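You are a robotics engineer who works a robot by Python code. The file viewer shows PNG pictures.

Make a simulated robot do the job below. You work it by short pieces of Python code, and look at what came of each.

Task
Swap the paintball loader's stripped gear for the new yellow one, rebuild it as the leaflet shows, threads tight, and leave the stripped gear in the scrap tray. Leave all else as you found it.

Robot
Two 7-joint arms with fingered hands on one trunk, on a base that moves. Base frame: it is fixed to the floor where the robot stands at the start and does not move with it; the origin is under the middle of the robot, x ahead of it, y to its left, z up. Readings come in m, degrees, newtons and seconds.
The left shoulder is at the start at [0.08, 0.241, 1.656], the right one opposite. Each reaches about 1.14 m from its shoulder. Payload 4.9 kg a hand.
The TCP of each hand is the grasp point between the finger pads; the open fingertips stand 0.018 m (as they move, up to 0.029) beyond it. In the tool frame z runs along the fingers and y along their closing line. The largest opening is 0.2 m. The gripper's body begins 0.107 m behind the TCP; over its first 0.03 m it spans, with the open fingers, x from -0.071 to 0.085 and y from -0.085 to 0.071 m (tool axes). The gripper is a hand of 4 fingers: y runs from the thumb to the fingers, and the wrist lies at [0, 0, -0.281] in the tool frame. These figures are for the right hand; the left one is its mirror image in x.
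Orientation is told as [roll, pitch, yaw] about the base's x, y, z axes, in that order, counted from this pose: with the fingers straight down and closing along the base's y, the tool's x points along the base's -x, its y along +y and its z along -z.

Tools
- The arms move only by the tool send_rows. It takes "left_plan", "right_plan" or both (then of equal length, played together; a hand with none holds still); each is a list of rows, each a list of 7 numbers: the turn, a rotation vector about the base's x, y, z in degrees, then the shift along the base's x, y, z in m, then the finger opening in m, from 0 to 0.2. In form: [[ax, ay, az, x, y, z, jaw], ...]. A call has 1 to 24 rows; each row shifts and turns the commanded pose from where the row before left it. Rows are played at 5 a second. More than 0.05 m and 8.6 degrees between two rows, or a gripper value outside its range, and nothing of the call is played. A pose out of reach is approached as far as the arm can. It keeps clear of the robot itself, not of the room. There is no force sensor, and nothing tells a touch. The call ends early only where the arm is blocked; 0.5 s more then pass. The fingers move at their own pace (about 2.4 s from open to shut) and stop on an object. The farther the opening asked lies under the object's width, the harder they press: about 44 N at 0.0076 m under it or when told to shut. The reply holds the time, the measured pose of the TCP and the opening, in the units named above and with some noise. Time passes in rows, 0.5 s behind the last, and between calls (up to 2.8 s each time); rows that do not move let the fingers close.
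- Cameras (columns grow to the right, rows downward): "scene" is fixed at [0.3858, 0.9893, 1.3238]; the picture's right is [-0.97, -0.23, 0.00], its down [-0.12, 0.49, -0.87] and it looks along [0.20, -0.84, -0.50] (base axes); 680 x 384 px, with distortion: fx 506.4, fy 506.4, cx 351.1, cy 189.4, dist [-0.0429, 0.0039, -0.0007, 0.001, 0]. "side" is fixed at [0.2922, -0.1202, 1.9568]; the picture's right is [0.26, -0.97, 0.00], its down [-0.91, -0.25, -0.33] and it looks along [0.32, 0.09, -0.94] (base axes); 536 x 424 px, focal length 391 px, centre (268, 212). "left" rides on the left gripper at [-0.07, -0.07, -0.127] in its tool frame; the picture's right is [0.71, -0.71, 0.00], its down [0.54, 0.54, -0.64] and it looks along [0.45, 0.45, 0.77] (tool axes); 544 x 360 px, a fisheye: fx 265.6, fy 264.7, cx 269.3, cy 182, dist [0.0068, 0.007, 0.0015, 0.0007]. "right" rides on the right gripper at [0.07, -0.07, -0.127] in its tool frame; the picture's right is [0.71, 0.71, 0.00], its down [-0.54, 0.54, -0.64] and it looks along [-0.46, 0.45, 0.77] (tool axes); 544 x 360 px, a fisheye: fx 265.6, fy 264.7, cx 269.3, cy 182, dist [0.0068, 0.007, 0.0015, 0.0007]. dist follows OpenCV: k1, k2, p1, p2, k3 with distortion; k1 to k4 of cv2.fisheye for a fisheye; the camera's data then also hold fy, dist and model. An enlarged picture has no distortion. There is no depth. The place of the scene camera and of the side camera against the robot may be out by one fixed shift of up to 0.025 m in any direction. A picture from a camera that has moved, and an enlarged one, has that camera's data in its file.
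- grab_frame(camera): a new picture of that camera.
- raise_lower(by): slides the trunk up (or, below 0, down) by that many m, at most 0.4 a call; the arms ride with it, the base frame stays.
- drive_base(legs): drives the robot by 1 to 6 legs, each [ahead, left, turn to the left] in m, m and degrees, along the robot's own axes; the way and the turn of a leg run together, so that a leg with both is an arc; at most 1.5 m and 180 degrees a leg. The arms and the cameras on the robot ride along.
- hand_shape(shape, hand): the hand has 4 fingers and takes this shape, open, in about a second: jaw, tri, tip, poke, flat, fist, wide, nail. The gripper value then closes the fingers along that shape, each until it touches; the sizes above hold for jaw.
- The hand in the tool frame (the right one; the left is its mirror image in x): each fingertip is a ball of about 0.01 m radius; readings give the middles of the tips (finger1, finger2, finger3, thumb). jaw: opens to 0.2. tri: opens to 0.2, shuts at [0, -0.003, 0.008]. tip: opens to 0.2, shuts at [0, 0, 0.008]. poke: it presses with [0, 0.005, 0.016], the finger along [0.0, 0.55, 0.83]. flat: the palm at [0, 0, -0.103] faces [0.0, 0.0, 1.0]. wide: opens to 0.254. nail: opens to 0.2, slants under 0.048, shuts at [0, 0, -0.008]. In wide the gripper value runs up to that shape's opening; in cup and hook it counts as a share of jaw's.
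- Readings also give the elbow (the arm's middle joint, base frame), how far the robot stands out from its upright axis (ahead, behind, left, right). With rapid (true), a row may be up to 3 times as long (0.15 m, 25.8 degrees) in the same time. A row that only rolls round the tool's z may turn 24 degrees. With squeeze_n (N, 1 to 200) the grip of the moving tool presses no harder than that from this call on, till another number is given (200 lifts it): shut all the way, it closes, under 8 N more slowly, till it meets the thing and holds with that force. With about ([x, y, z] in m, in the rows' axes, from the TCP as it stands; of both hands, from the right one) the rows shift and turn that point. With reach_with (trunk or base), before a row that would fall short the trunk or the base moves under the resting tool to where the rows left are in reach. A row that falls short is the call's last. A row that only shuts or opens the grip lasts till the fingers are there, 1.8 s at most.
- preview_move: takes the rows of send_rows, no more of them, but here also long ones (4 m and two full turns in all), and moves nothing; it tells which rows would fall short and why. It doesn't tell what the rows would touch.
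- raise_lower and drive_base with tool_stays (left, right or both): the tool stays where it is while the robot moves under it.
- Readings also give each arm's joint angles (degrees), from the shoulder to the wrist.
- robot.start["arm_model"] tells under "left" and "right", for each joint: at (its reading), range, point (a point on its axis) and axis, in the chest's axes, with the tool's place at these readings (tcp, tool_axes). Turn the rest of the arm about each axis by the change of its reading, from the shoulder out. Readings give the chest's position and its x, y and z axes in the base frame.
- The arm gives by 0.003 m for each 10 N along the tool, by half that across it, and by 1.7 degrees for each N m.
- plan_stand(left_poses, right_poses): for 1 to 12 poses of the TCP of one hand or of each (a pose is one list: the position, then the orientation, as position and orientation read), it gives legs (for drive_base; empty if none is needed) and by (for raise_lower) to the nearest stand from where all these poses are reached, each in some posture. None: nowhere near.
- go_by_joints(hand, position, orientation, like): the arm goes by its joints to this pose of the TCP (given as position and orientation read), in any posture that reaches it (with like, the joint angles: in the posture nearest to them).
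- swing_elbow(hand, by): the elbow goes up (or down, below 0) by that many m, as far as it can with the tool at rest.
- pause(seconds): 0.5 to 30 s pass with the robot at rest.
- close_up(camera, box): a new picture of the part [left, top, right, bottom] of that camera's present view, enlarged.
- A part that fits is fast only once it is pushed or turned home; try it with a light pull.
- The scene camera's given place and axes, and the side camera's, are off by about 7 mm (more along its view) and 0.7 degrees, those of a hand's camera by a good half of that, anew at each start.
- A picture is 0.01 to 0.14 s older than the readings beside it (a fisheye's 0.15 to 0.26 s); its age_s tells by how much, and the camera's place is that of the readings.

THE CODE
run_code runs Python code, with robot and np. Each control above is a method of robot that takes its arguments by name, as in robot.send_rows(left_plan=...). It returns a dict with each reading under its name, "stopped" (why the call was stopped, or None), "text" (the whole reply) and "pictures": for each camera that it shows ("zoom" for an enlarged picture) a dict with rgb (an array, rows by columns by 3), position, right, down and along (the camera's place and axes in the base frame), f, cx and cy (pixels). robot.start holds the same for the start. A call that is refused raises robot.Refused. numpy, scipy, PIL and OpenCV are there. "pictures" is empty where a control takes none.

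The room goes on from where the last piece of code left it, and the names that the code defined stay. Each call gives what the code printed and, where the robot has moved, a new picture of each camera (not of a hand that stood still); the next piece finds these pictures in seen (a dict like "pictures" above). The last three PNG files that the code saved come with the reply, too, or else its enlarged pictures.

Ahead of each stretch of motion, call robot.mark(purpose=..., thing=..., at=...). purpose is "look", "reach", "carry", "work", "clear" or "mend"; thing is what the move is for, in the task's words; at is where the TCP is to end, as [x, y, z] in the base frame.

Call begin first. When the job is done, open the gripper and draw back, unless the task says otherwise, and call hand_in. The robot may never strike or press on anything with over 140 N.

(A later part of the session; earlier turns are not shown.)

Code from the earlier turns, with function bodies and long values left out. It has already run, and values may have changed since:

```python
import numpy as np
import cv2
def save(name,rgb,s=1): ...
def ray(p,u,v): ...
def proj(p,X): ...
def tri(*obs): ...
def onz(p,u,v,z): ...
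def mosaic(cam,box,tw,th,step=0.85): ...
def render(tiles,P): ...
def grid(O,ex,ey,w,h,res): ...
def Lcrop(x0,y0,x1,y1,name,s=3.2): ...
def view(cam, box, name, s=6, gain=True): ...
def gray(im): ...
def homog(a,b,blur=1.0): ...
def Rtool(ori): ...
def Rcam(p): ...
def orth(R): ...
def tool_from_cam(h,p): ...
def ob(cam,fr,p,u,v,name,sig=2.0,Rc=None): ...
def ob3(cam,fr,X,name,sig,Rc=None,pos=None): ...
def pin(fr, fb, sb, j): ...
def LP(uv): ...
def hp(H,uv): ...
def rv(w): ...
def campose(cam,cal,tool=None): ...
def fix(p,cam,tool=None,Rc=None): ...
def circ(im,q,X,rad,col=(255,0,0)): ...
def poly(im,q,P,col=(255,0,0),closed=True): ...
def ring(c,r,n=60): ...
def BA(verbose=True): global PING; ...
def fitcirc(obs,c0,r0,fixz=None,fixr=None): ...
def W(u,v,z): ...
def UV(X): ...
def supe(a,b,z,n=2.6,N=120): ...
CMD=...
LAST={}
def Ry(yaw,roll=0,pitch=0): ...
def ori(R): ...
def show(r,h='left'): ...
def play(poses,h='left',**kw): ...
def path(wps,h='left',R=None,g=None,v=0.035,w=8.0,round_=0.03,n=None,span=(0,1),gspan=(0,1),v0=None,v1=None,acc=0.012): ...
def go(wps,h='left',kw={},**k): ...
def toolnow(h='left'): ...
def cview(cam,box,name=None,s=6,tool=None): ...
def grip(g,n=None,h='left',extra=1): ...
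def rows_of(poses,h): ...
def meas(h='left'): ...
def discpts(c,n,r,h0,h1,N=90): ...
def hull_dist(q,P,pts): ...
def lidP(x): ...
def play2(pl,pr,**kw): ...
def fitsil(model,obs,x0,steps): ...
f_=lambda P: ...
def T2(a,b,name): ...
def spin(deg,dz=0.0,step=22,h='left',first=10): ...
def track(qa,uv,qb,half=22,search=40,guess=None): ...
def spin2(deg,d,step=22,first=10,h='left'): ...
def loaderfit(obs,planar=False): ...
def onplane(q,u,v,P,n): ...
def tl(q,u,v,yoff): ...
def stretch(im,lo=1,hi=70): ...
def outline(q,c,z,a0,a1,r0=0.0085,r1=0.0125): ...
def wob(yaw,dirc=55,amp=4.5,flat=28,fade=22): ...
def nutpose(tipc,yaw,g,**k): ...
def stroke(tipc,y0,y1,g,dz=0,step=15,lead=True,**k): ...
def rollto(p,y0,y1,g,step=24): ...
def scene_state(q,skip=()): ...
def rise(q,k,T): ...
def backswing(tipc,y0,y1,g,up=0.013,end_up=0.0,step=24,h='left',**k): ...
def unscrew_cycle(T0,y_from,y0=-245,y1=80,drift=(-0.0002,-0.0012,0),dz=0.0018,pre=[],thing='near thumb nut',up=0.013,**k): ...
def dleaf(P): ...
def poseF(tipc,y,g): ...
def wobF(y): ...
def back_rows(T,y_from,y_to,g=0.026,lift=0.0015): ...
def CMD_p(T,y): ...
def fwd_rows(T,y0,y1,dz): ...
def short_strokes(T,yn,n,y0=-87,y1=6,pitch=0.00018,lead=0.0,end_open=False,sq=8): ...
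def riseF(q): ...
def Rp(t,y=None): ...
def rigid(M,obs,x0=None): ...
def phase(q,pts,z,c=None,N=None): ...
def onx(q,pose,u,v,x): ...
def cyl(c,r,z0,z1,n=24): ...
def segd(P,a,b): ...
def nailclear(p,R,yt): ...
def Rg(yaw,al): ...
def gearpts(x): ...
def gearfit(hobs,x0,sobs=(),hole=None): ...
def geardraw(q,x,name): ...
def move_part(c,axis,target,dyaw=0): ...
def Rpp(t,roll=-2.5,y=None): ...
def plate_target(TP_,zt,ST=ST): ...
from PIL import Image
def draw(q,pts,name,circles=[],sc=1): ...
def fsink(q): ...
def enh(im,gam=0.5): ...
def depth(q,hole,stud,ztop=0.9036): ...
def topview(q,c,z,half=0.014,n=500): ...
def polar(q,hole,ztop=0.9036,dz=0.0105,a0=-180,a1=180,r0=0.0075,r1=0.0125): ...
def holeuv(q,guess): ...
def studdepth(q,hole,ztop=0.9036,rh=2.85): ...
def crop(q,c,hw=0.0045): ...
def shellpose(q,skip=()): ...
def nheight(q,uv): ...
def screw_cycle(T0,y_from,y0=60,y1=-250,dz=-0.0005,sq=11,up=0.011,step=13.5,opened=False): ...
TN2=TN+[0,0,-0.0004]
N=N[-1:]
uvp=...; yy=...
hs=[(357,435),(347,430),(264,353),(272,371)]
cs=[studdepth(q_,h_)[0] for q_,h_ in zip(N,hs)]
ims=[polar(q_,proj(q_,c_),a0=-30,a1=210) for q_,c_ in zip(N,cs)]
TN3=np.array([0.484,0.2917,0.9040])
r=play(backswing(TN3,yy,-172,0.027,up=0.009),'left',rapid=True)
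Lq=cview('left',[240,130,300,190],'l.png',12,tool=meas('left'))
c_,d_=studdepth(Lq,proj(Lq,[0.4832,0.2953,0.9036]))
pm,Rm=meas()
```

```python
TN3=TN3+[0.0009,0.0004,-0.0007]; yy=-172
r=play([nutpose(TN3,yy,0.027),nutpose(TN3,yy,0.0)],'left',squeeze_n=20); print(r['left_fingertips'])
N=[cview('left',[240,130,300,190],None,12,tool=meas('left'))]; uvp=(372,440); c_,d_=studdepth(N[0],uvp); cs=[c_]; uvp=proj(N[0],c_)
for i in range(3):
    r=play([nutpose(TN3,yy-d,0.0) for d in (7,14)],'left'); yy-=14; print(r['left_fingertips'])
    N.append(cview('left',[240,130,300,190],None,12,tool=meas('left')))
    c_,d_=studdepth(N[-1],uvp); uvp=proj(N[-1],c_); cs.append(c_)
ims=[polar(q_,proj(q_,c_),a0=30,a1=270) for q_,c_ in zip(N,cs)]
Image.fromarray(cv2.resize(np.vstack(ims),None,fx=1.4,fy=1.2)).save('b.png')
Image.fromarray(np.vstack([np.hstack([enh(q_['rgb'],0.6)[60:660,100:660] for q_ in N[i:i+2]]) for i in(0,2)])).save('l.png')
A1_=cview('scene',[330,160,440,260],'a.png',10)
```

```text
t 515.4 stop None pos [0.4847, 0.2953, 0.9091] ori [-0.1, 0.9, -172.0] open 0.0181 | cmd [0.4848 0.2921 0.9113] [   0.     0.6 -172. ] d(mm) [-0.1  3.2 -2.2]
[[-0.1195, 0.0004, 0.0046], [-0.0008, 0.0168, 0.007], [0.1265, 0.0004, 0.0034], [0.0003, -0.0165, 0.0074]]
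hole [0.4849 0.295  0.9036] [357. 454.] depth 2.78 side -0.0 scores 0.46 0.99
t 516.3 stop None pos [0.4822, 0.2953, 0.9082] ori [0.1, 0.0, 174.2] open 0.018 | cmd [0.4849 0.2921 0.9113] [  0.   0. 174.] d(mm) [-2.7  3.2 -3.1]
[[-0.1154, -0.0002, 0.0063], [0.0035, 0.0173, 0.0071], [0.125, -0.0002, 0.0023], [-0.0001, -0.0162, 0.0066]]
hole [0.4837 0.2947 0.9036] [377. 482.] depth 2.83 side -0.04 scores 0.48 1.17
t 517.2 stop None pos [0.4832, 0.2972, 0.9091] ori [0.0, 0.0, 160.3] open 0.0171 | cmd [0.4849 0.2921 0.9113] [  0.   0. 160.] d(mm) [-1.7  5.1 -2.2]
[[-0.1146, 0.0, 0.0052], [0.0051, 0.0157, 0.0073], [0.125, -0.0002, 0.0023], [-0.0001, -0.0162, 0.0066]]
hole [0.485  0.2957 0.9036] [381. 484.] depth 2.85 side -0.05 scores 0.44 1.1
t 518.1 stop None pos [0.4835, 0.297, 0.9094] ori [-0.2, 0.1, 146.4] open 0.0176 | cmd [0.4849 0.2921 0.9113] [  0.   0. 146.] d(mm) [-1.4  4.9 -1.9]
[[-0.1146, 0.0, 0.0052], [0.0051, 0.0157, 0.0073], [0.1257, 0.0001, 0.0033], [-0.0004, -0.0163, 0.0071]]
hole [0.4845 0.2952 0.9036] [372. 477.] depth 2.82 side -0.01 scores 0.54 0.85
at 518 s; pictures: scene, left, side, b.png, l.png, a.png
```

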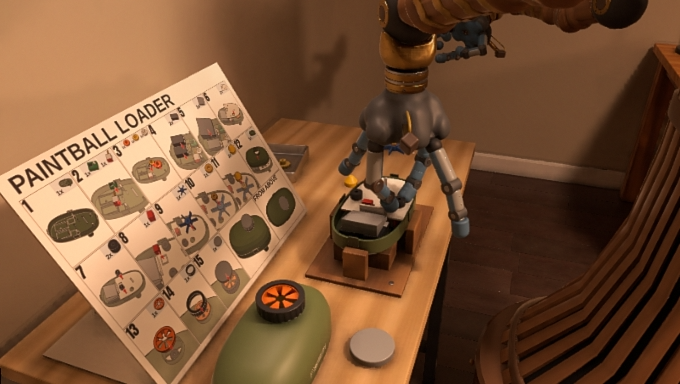

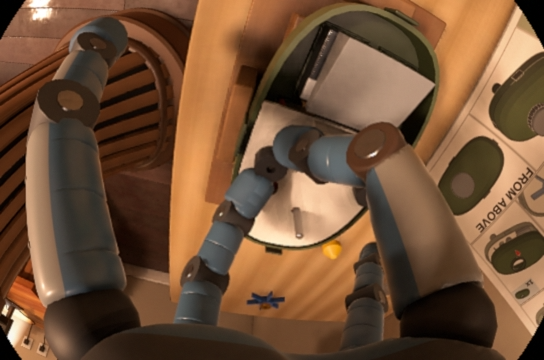

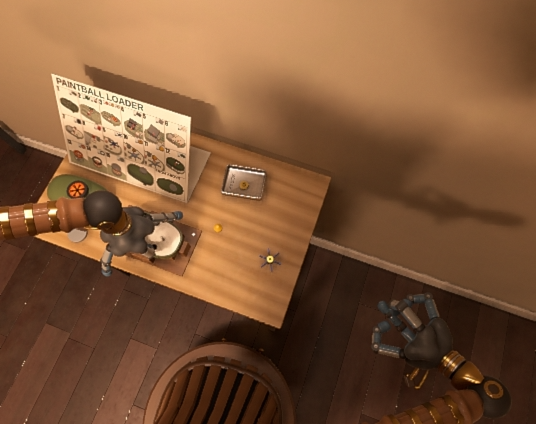

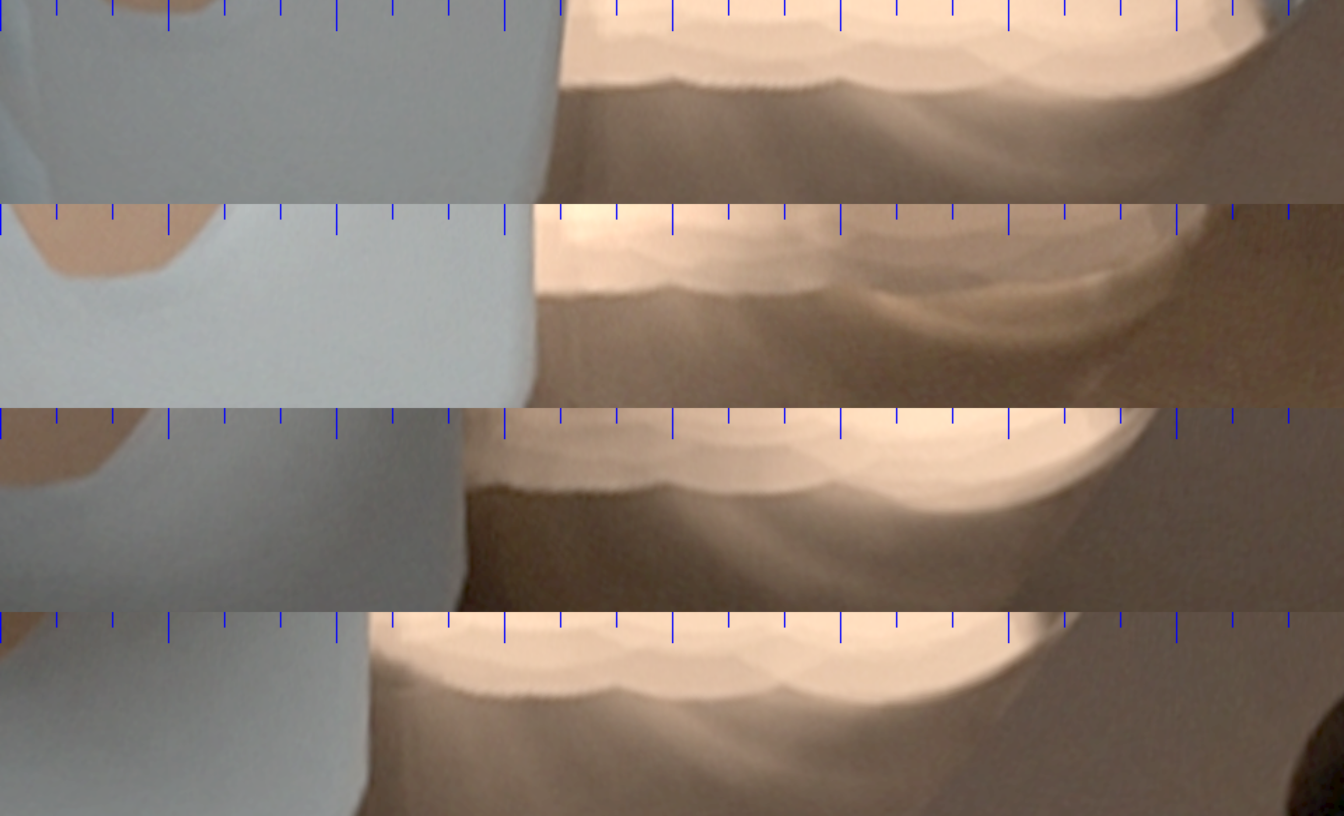

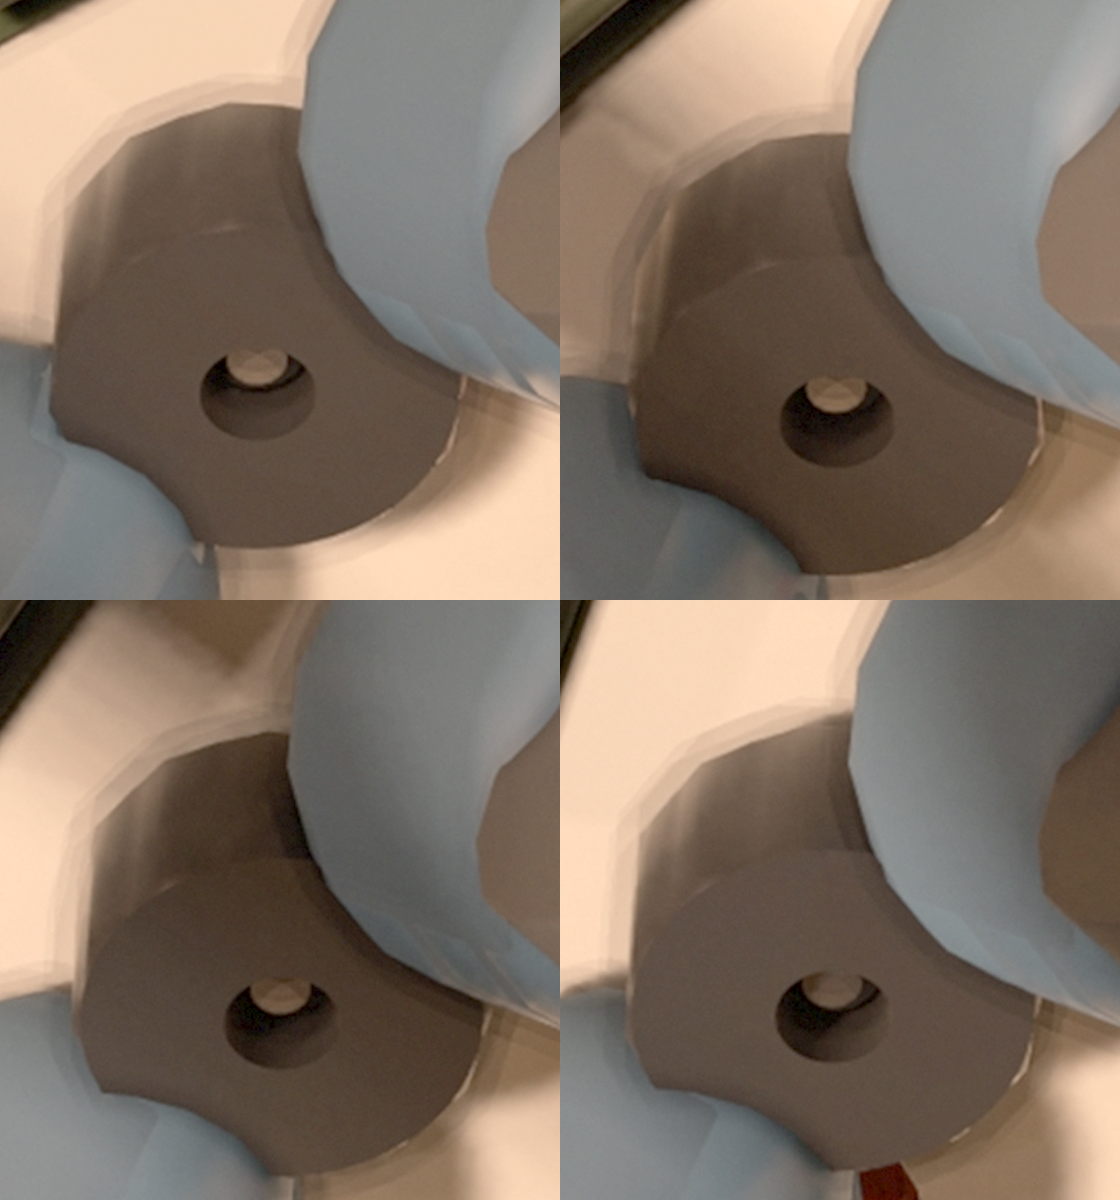

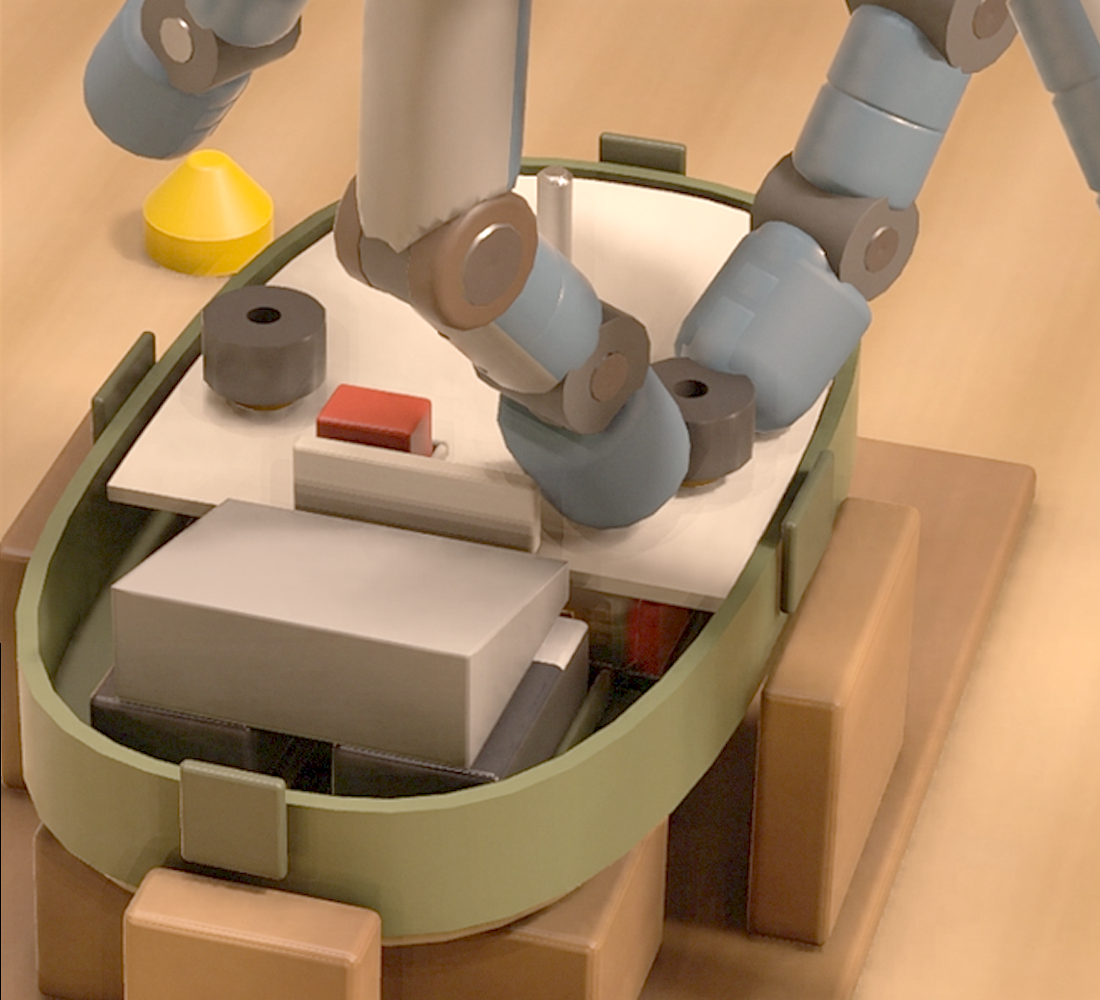

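```python
N=N[-1:]; cs=cs[-1:]
r=play([nutpose(TN3,yy-d,0.0) for d in (6,12,18)],'left'); yy-=18; print(r['left_fingertips'])
N.append(cview('left',[240,130,300,190],None,12,tool=meas('left')))
c_,d_=studdepth(N[-1],uvp); uvp=proj(N[-1],c_); cs.append(c_)
ims=[polar(q_,proj(q_,c_),a0=30,a1=270) for q_,c_ in zip(N,cs)]
Image.fromarray(cv2.resize(np.vstack(ims),None,fx=1.4,fy=1.2)).save('b.png')
A1_=cview('scene',[330,160,440,260],'a.png',10)
Bt=cview('side',[170,190,290,310],'c.png',9)
```

```text
t 519.2 stop None pos [0.4836, 0.2969, 0.9088] ori [-0.1, -0.1, 128.1] open 0.0178 | cmd [0.4849 0.2921 0.9113] [  0.   0. 128.] d(mm) [-1.3  4.8 -2.5]
[[-0.1146, 0.0, 0.0052], [0.0027, 0.016, 0.0071], [0.1257, 0.0001, 0.0033], [-0.0004, -0.0163, 0.0071]]
hole [0.484  0.2957 0.9036] [371. 471.] depth 2.82 side -0.01 scores 0.59 0.88
at 519 s; pictures: scene, left, side, b.png, a.png, c.png
```

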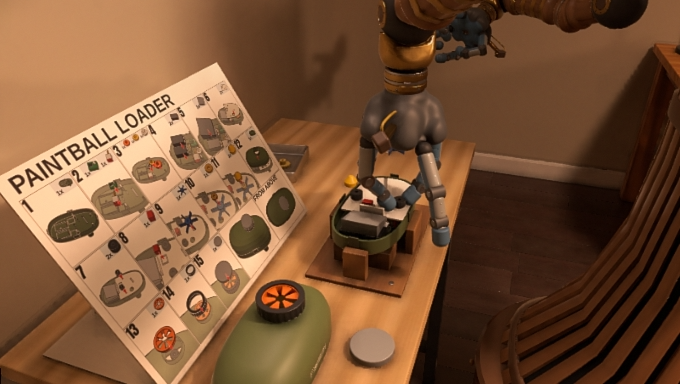

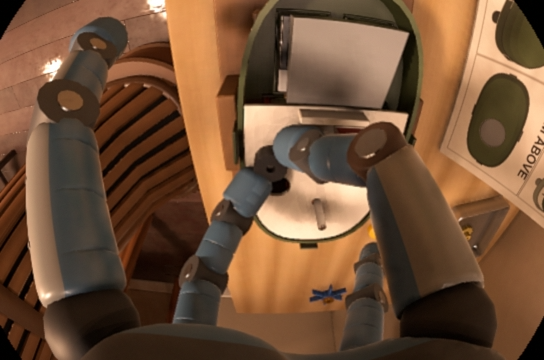

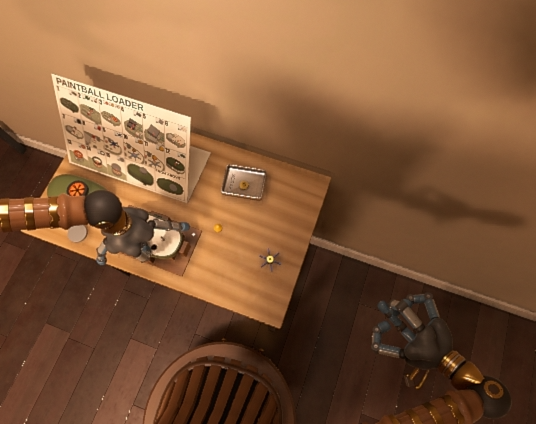

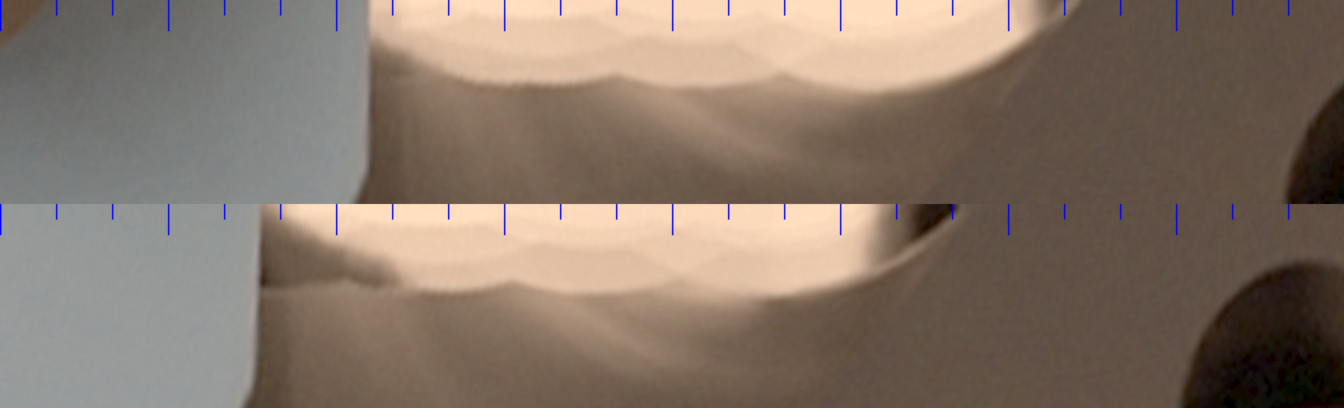

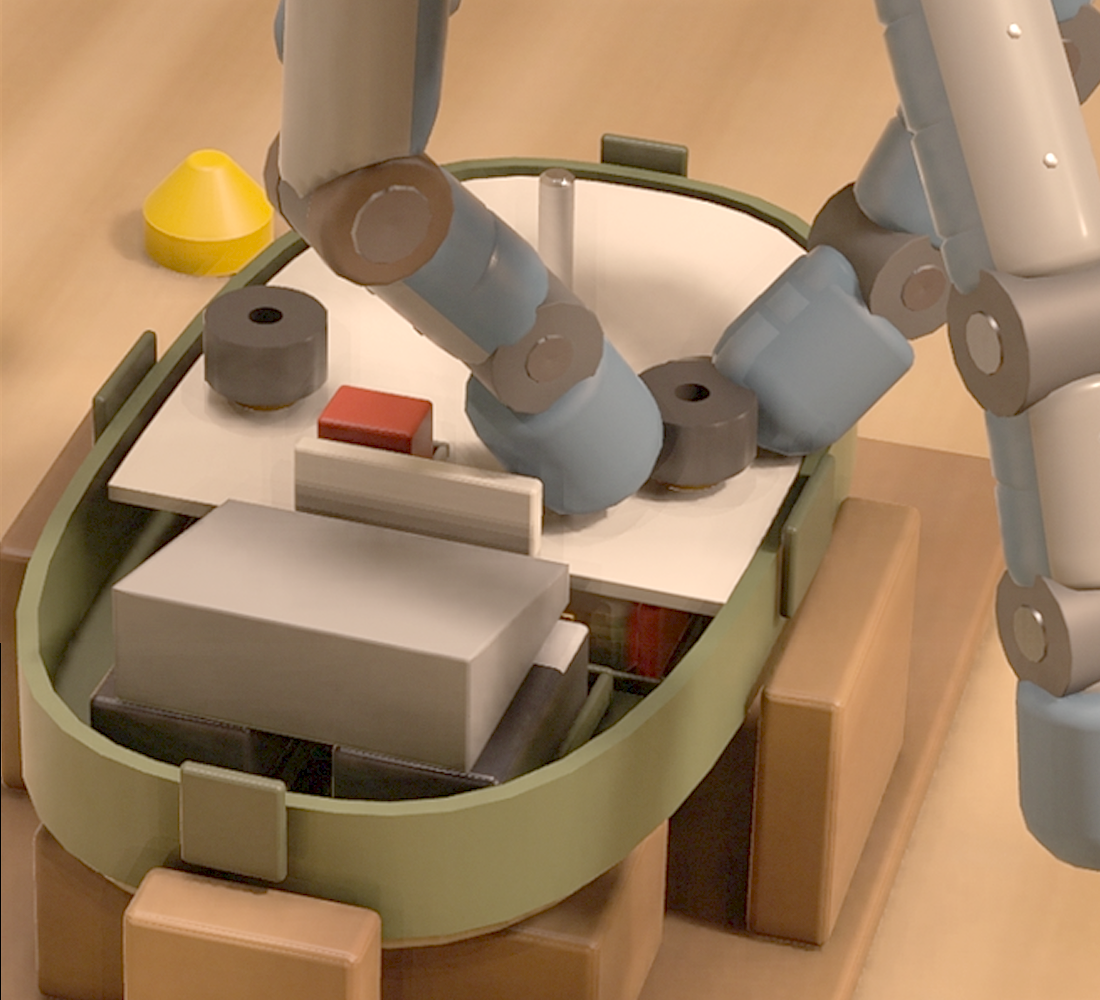

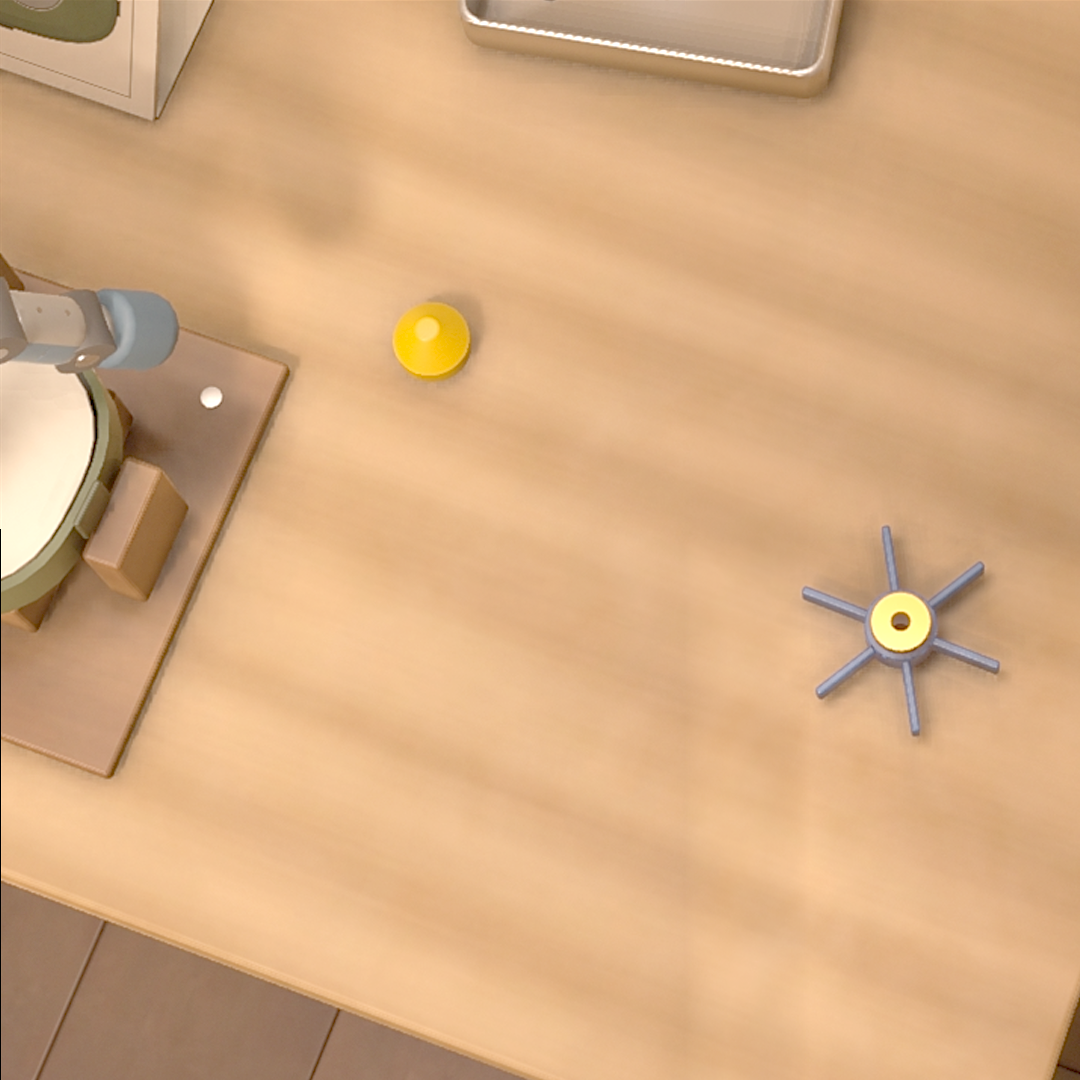

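```python
pc=onz(Bt,900,621,0.8375); print('washer top',pc)
tips=[onz(Bt,*u,0.831) for u in [(886,527),(982,567),(997,668),(916,733),(819,694),(805,592)]]; hc=np.mean(tips,axis=0); print('hub',hc,[round(np.degrees(np.arctan2(*(t-hc)[1::-1])),1) for t in tips],[round(np.linalg.norm(t-hc),4) for t in tips])
robot.mark(purpose='clear',thing='near thumb nut',at=[0.49,0.28,0.965])
p0=CMD['left']['p'].copy()
ps=[(p0,CMD['left']['R'],0.028)]
keep=dict(CMD['left']); CMD['left']['g']=0.028
ps+=path([(p0[0],p0[1],0.945),(0.49,0.27,0.968)],R=Ry(-205),span=(0.4,1),v1=0.008); CMD['left'].update(keep)
r=play(ps,'left')
r=robot.hand_shape(shape='nail',hand='left'); LAST.update(r); CMD['left']['g']=0.2; print(r['left_opening'],r['left_fingertips'])
A6=cview('scene',[330,160,440,260],'a.png',10)
```

```text
washer top [ 0.549  -0.0568  0.8375]
hub [ 0.5477 -0.0575  0.831 ] [np.float64(23.0), np.float64(-36.9), np.float64(-97.1), np.float64(-156.9), np.float64(143.6), np.float64(83.2)] [np.float64(0.0351), np.float64(0.0342), np.float64(0.034), np.float64(0.0346), np.float64(0.0343), np.float64(0.0341)]
t 522.4 stop None pos [0.4881, 0.2733, 0.9657] ori [0.1, 0.2, 154.8] open 0.0288 | cmd [0.49  0.27  0.968] [  0.   0. 155.] d(mm) [-1.9  3.3 -2.3]
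0.186 [[-0.1457, -0.0007, -0.0125], [-0.0007, 0.108, 0.0088], [0.146, 0.0001, -0.0134], [-0.0003, -0.1097, 0.0078]]
at 524 s; pictures: scene, left, side, a.png
```

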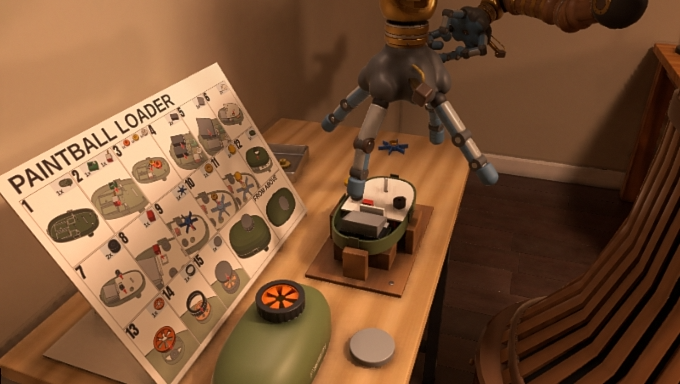

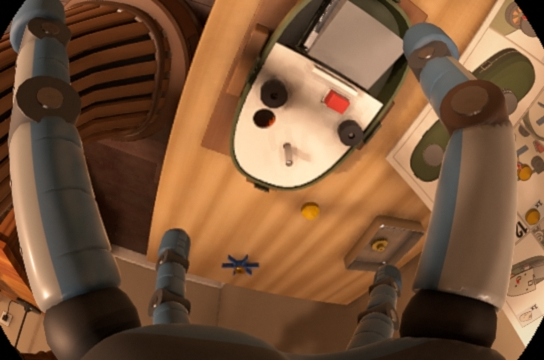

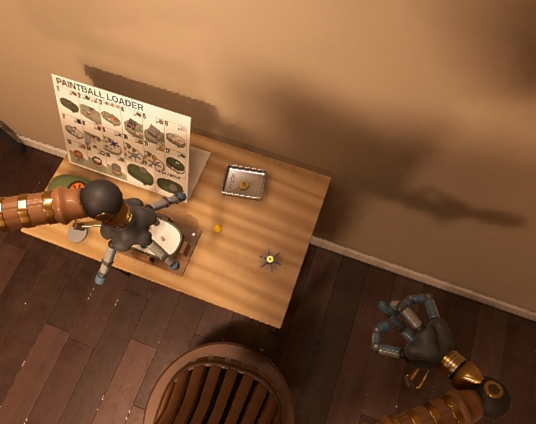

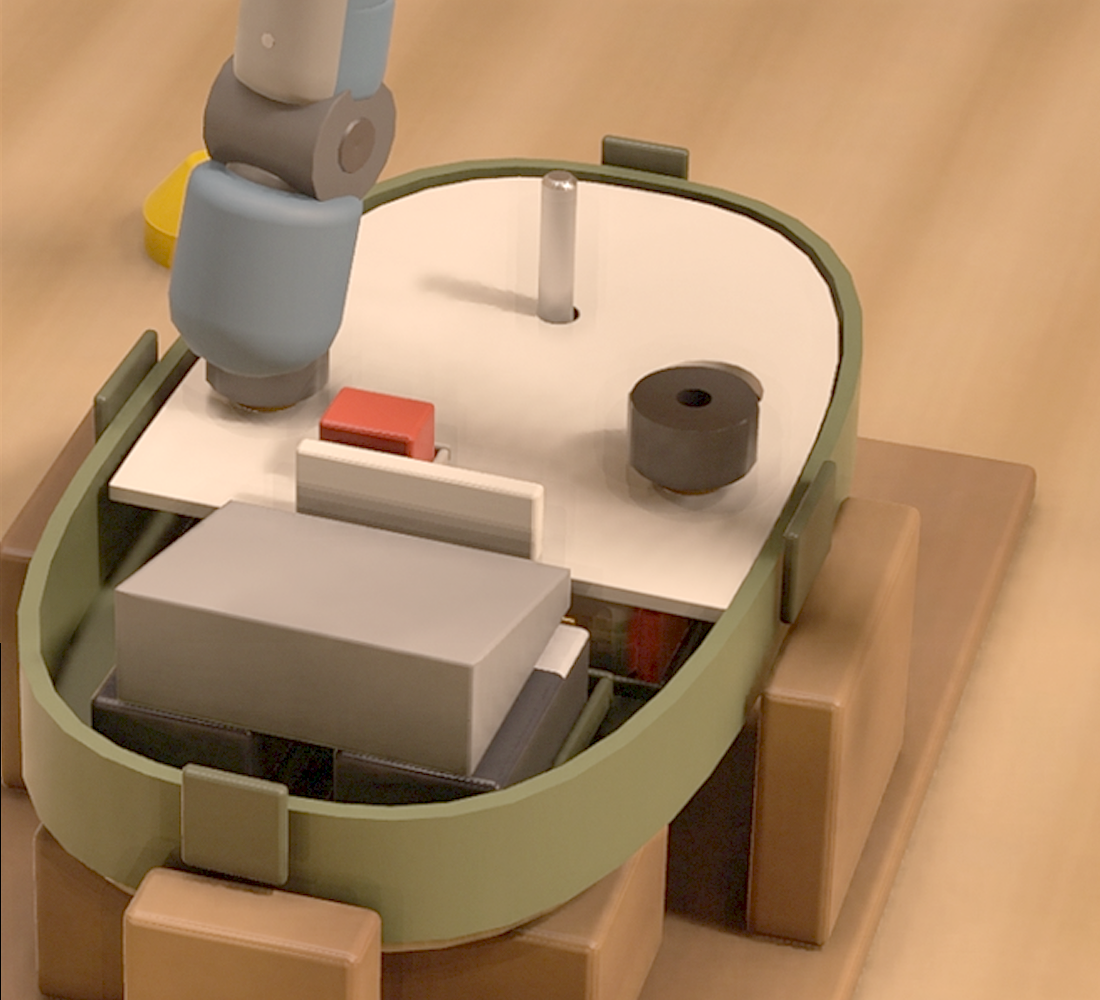

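```python
robot.mark(purpose='reach',thing='blue paddle with brass washer',at=[0.548,-0.0575,0.823])
ps=path([(0.54,0.0,0.95),(0.548,-0.061,0.90),(0.548,-0.061,0.856)],R=Ry(-97),g=0.042,span=(0,0.85),gspan=(0,0.05),v=0.035)
print(len(ps)); r=play(ps,'left'); print(r['left_fingertips'],r['left_joint angles'])
L=cview('left',[205,85,335,215],'l.png',7,tool=meas('left'))
S=cview('scene',[365,125,425,165],'a.png',18)
```

```text
16
t 528.0 stop None pos [0.5459, -0.0572, 0.8545] ori [-0.1, 0.2, -96.9] open 0.0424 | cmd [ 0.548 -0.061  0.856] [  0.   0. -97.] d(mm) [-2.1  3.8 -1.5]
[[-0.1457, -0.0007, -0.0125], [-0.0004, 0.0308, -0.0077], [0.146, 0.0001, -0.0134], [0.0003, -0.0308, -0.008]] [19.4, 28.5, -78.6, 81.7, 27.7, -88.2, 49.8]
at 528 s; pictures: scene, left, side, l.png, a.png
```

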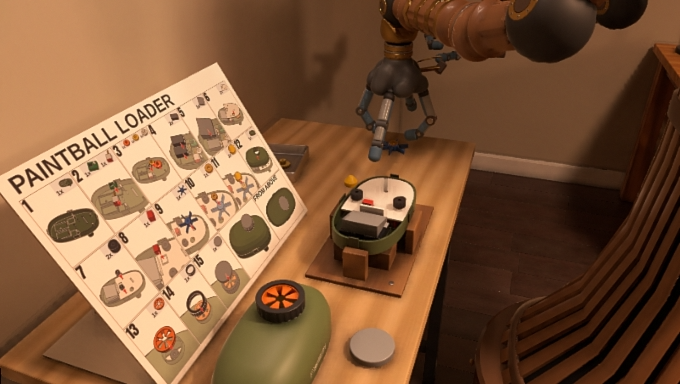

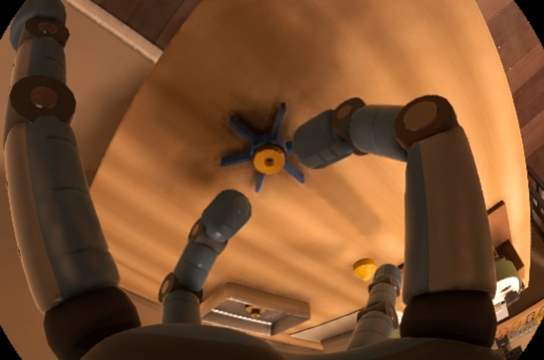

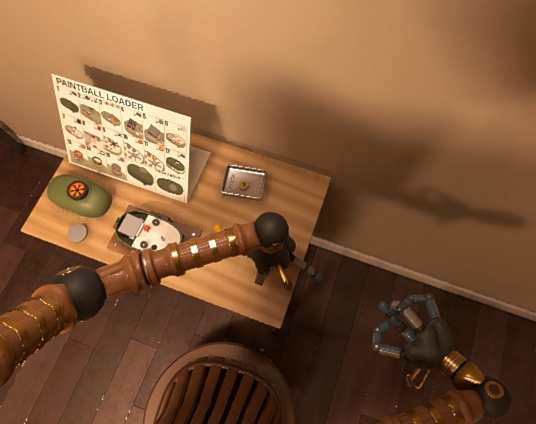

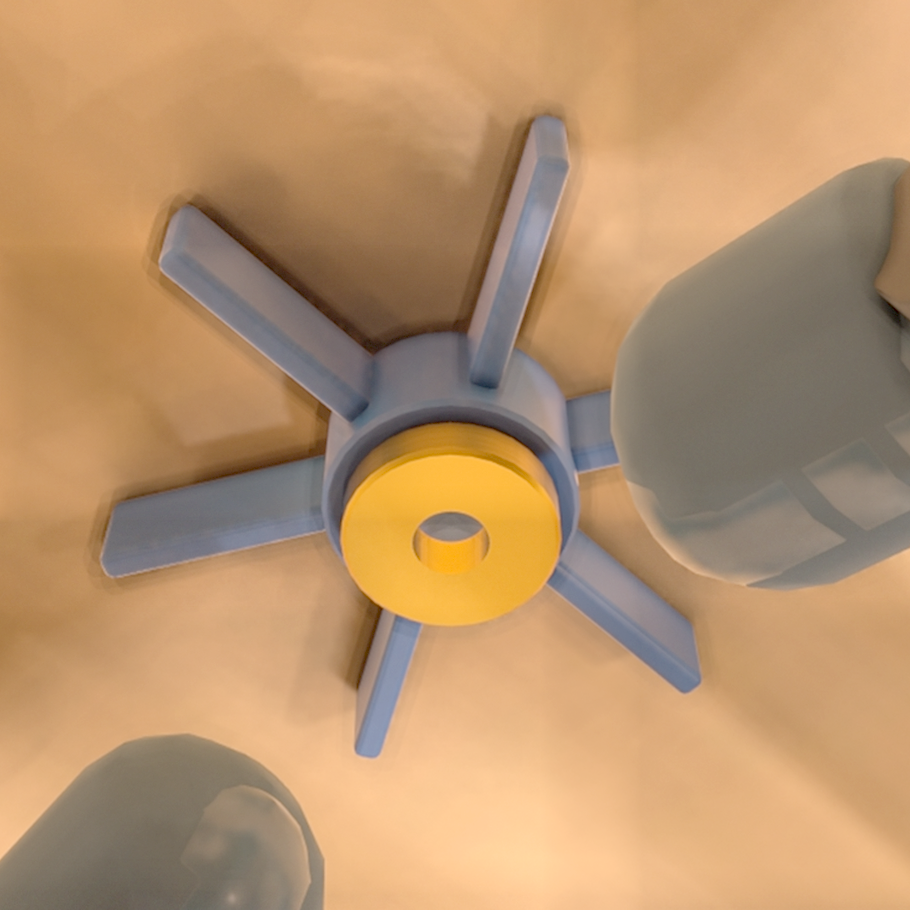

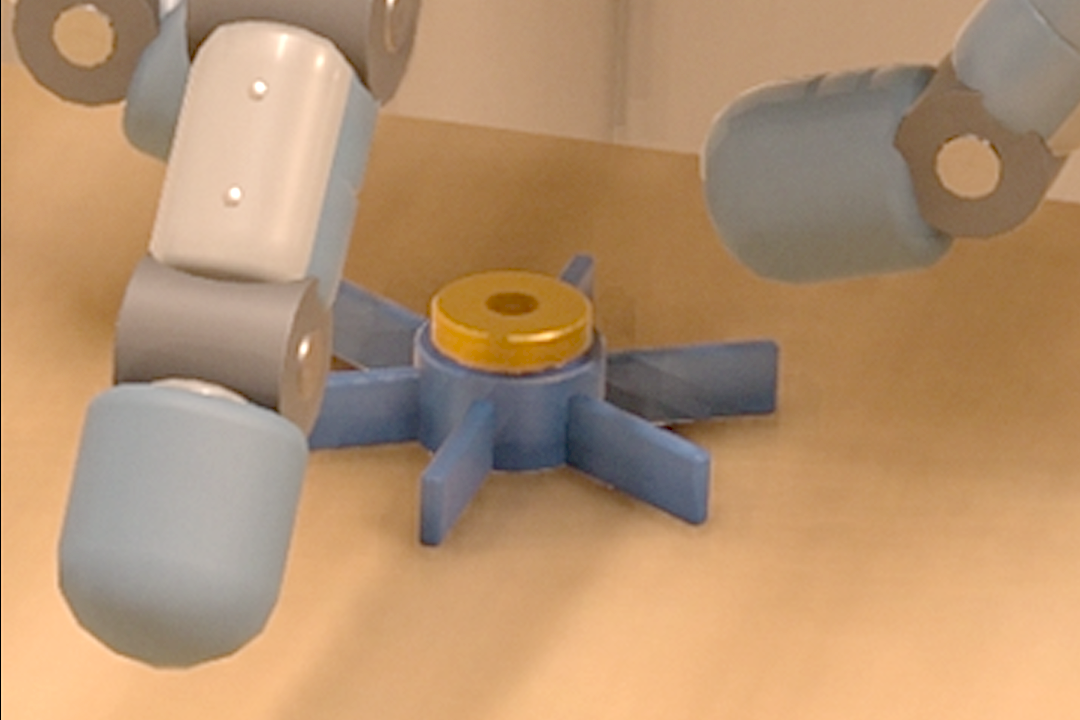

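```python
w,e=tri((S,512,304),(L,451,541)); print('washer',w,e)
for a,b in (((432,476),(690,686)),((774,345),(550,165)),((582,259),(172,264))): print(tri((S,*a),(L,*b)))
bt=[onz(L,*u,0.8315) for u in [(550,165),(172,264),(112,566),(368,750),(690,686)]]
print(fitcirc([(L,[(550,165),(172,264),(112,566),(368,750),(690,686)])],[0.548,-0.057,0.8315],0.034,fixz=0.8315))
print('hub top',fitcirc([(L,[(326,505),(340,455),(400,414),(450,405),(510,415),(565,462),(578,510),(573,540)]),(S,[(415,345),(440,366),(510,377),(580,364),(604,345)])],w-[0,0,0.005],0.0125))
print('washer top',fitcirc([(L,[(342,540),(560,540),(451,457),(451,625),(372,480),(530,480),(372,598),(530,598)]),(S,[(432,305),(592,305),(512,272),(512,336)])],w,0.0105))
pm,Rm=meas(); print(pm,w-pm)
```

```text
washer [ 0.5483 -0.0557  0.8398] [0.0001, 0.0001]
(array([ 0.5523, -0.0219,  0.8315]), [0.0001, 0.0001])
(array([ 0.5171, -0.0694,  0.8313]), [0.0003, 0.0003])
(array([ 0.5445, -0.0893,  0.8315]), [0.0001, 0.0001])
(array([ 0.5483, -0.0555,  0.8315,  0.0339]), 5e-05)
hub top (array([ 0.5486, -0.0555,  0.8352,  0.0118]), 0.00015)
washer top (array([ 0.5484, -0.0556,  0.8399,  0.0097]), 0.00019)
[ 0.5459 -0.0572  0.8545] [ 0.0024  0.0015 -0.0147]
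at 528 s; pictures: none, as the robot has not moved
```

```python
c0=CMD['left']['p'].copy(); Rn=CMD['left']['R']; P=c0+[0.0024,0.0015,-0.0298]
r=play(path([(P[0],P[1],c0[2]-0.008),P],v=0.01,v0=0.005,v1=0.003,round_=0.005),'left')
L=cview('left',[205,100,335,230],'l0.png',7,tool=meas('left')); pm,Rm=meas()
uvw=proj(L,w); print(uvw,'washer in tool',Rm.T@(w-pm))
S=cview('scene',[365,125,425,165],'a0.png',18)
```

```text
t 529.2 stop None pos [0.5492, -0.0556, 0.8232] ori [-0.1, 0.2, -96.9] open 0.0424 | cmd [ 0.5504 -0.0595  0.8262] [  0.   0. -97.] d(mm) [-1.2  3.9 -3. ]
[463.3403 640.2897] washer in tool [-0.0002 -0.0009 -0.0166]
at 529 s; pictures: scene, left, side, l0.png, a0.png
```

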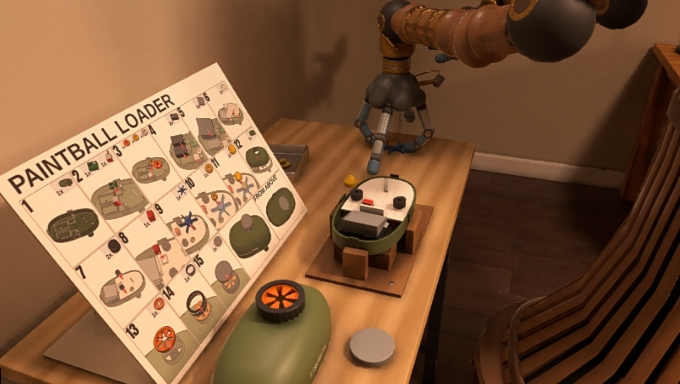

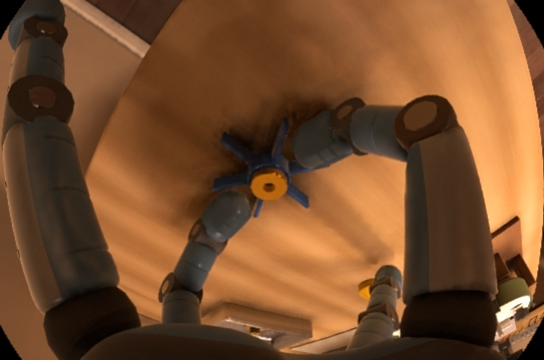

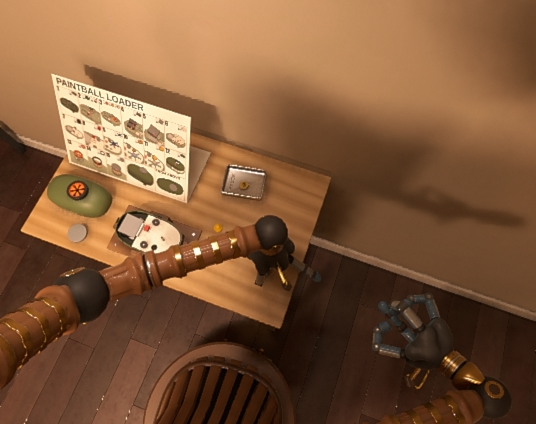

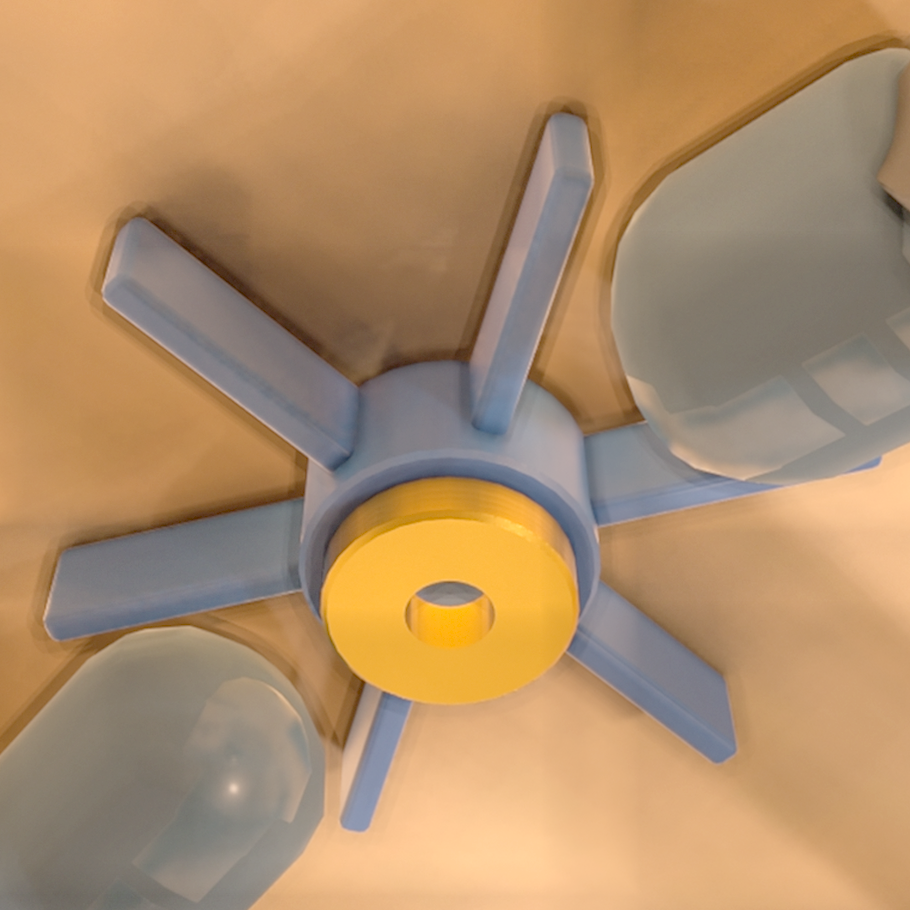

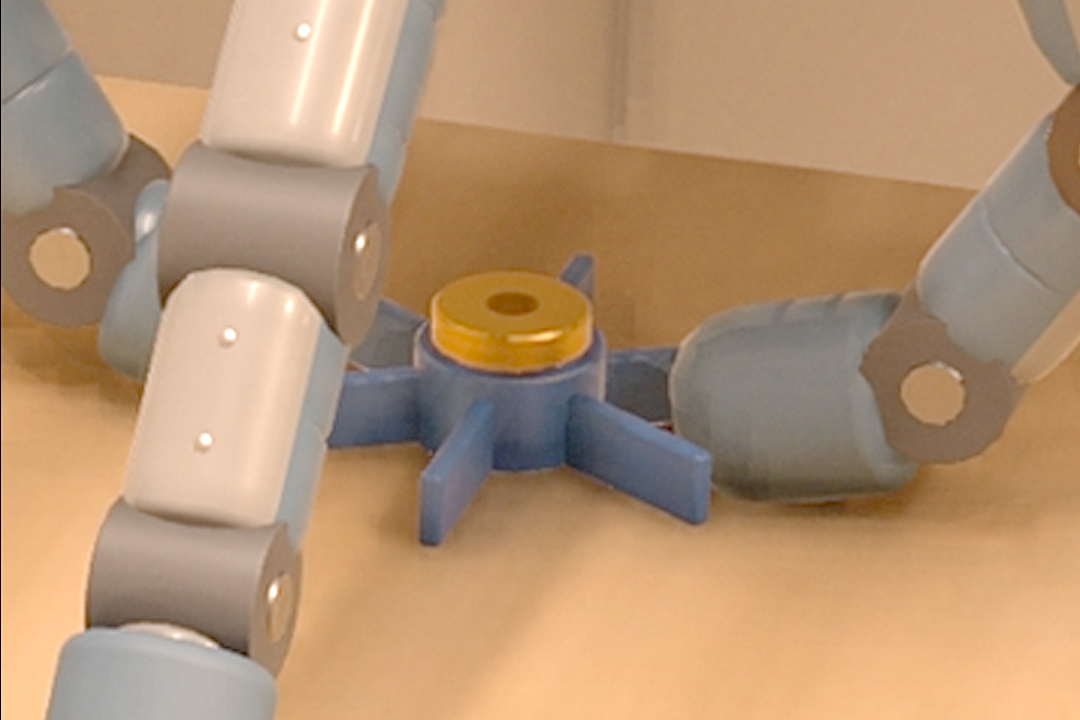

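```python
r=grip(0.0,6,extra=1)
L=cview('left',[205,100,335,230],'l.png',7,tool=meas('left'))
S=cview('scene',[365,125,425,165],'a.png',18)
```

```text
t 530.7 stop None pos [0.5493, -0.0554, 0.8231] ori [-0.1, 0.2, -96.9] open 0.0214 | cmd [ 0.5504 -0.0595  0.8262] [  0.   0. -97.] d(mm) [-1.1  4.1 -3.1]
[[-0.1386, 0.0008, -0.0082], [0.0002, 0.0194, -0.0091], [0.139, -0.0005, -0.0068], [0.0, -0.0189, -0.0085]]
at 531 s; pictures: scene, left, side, l.png, a.png
```

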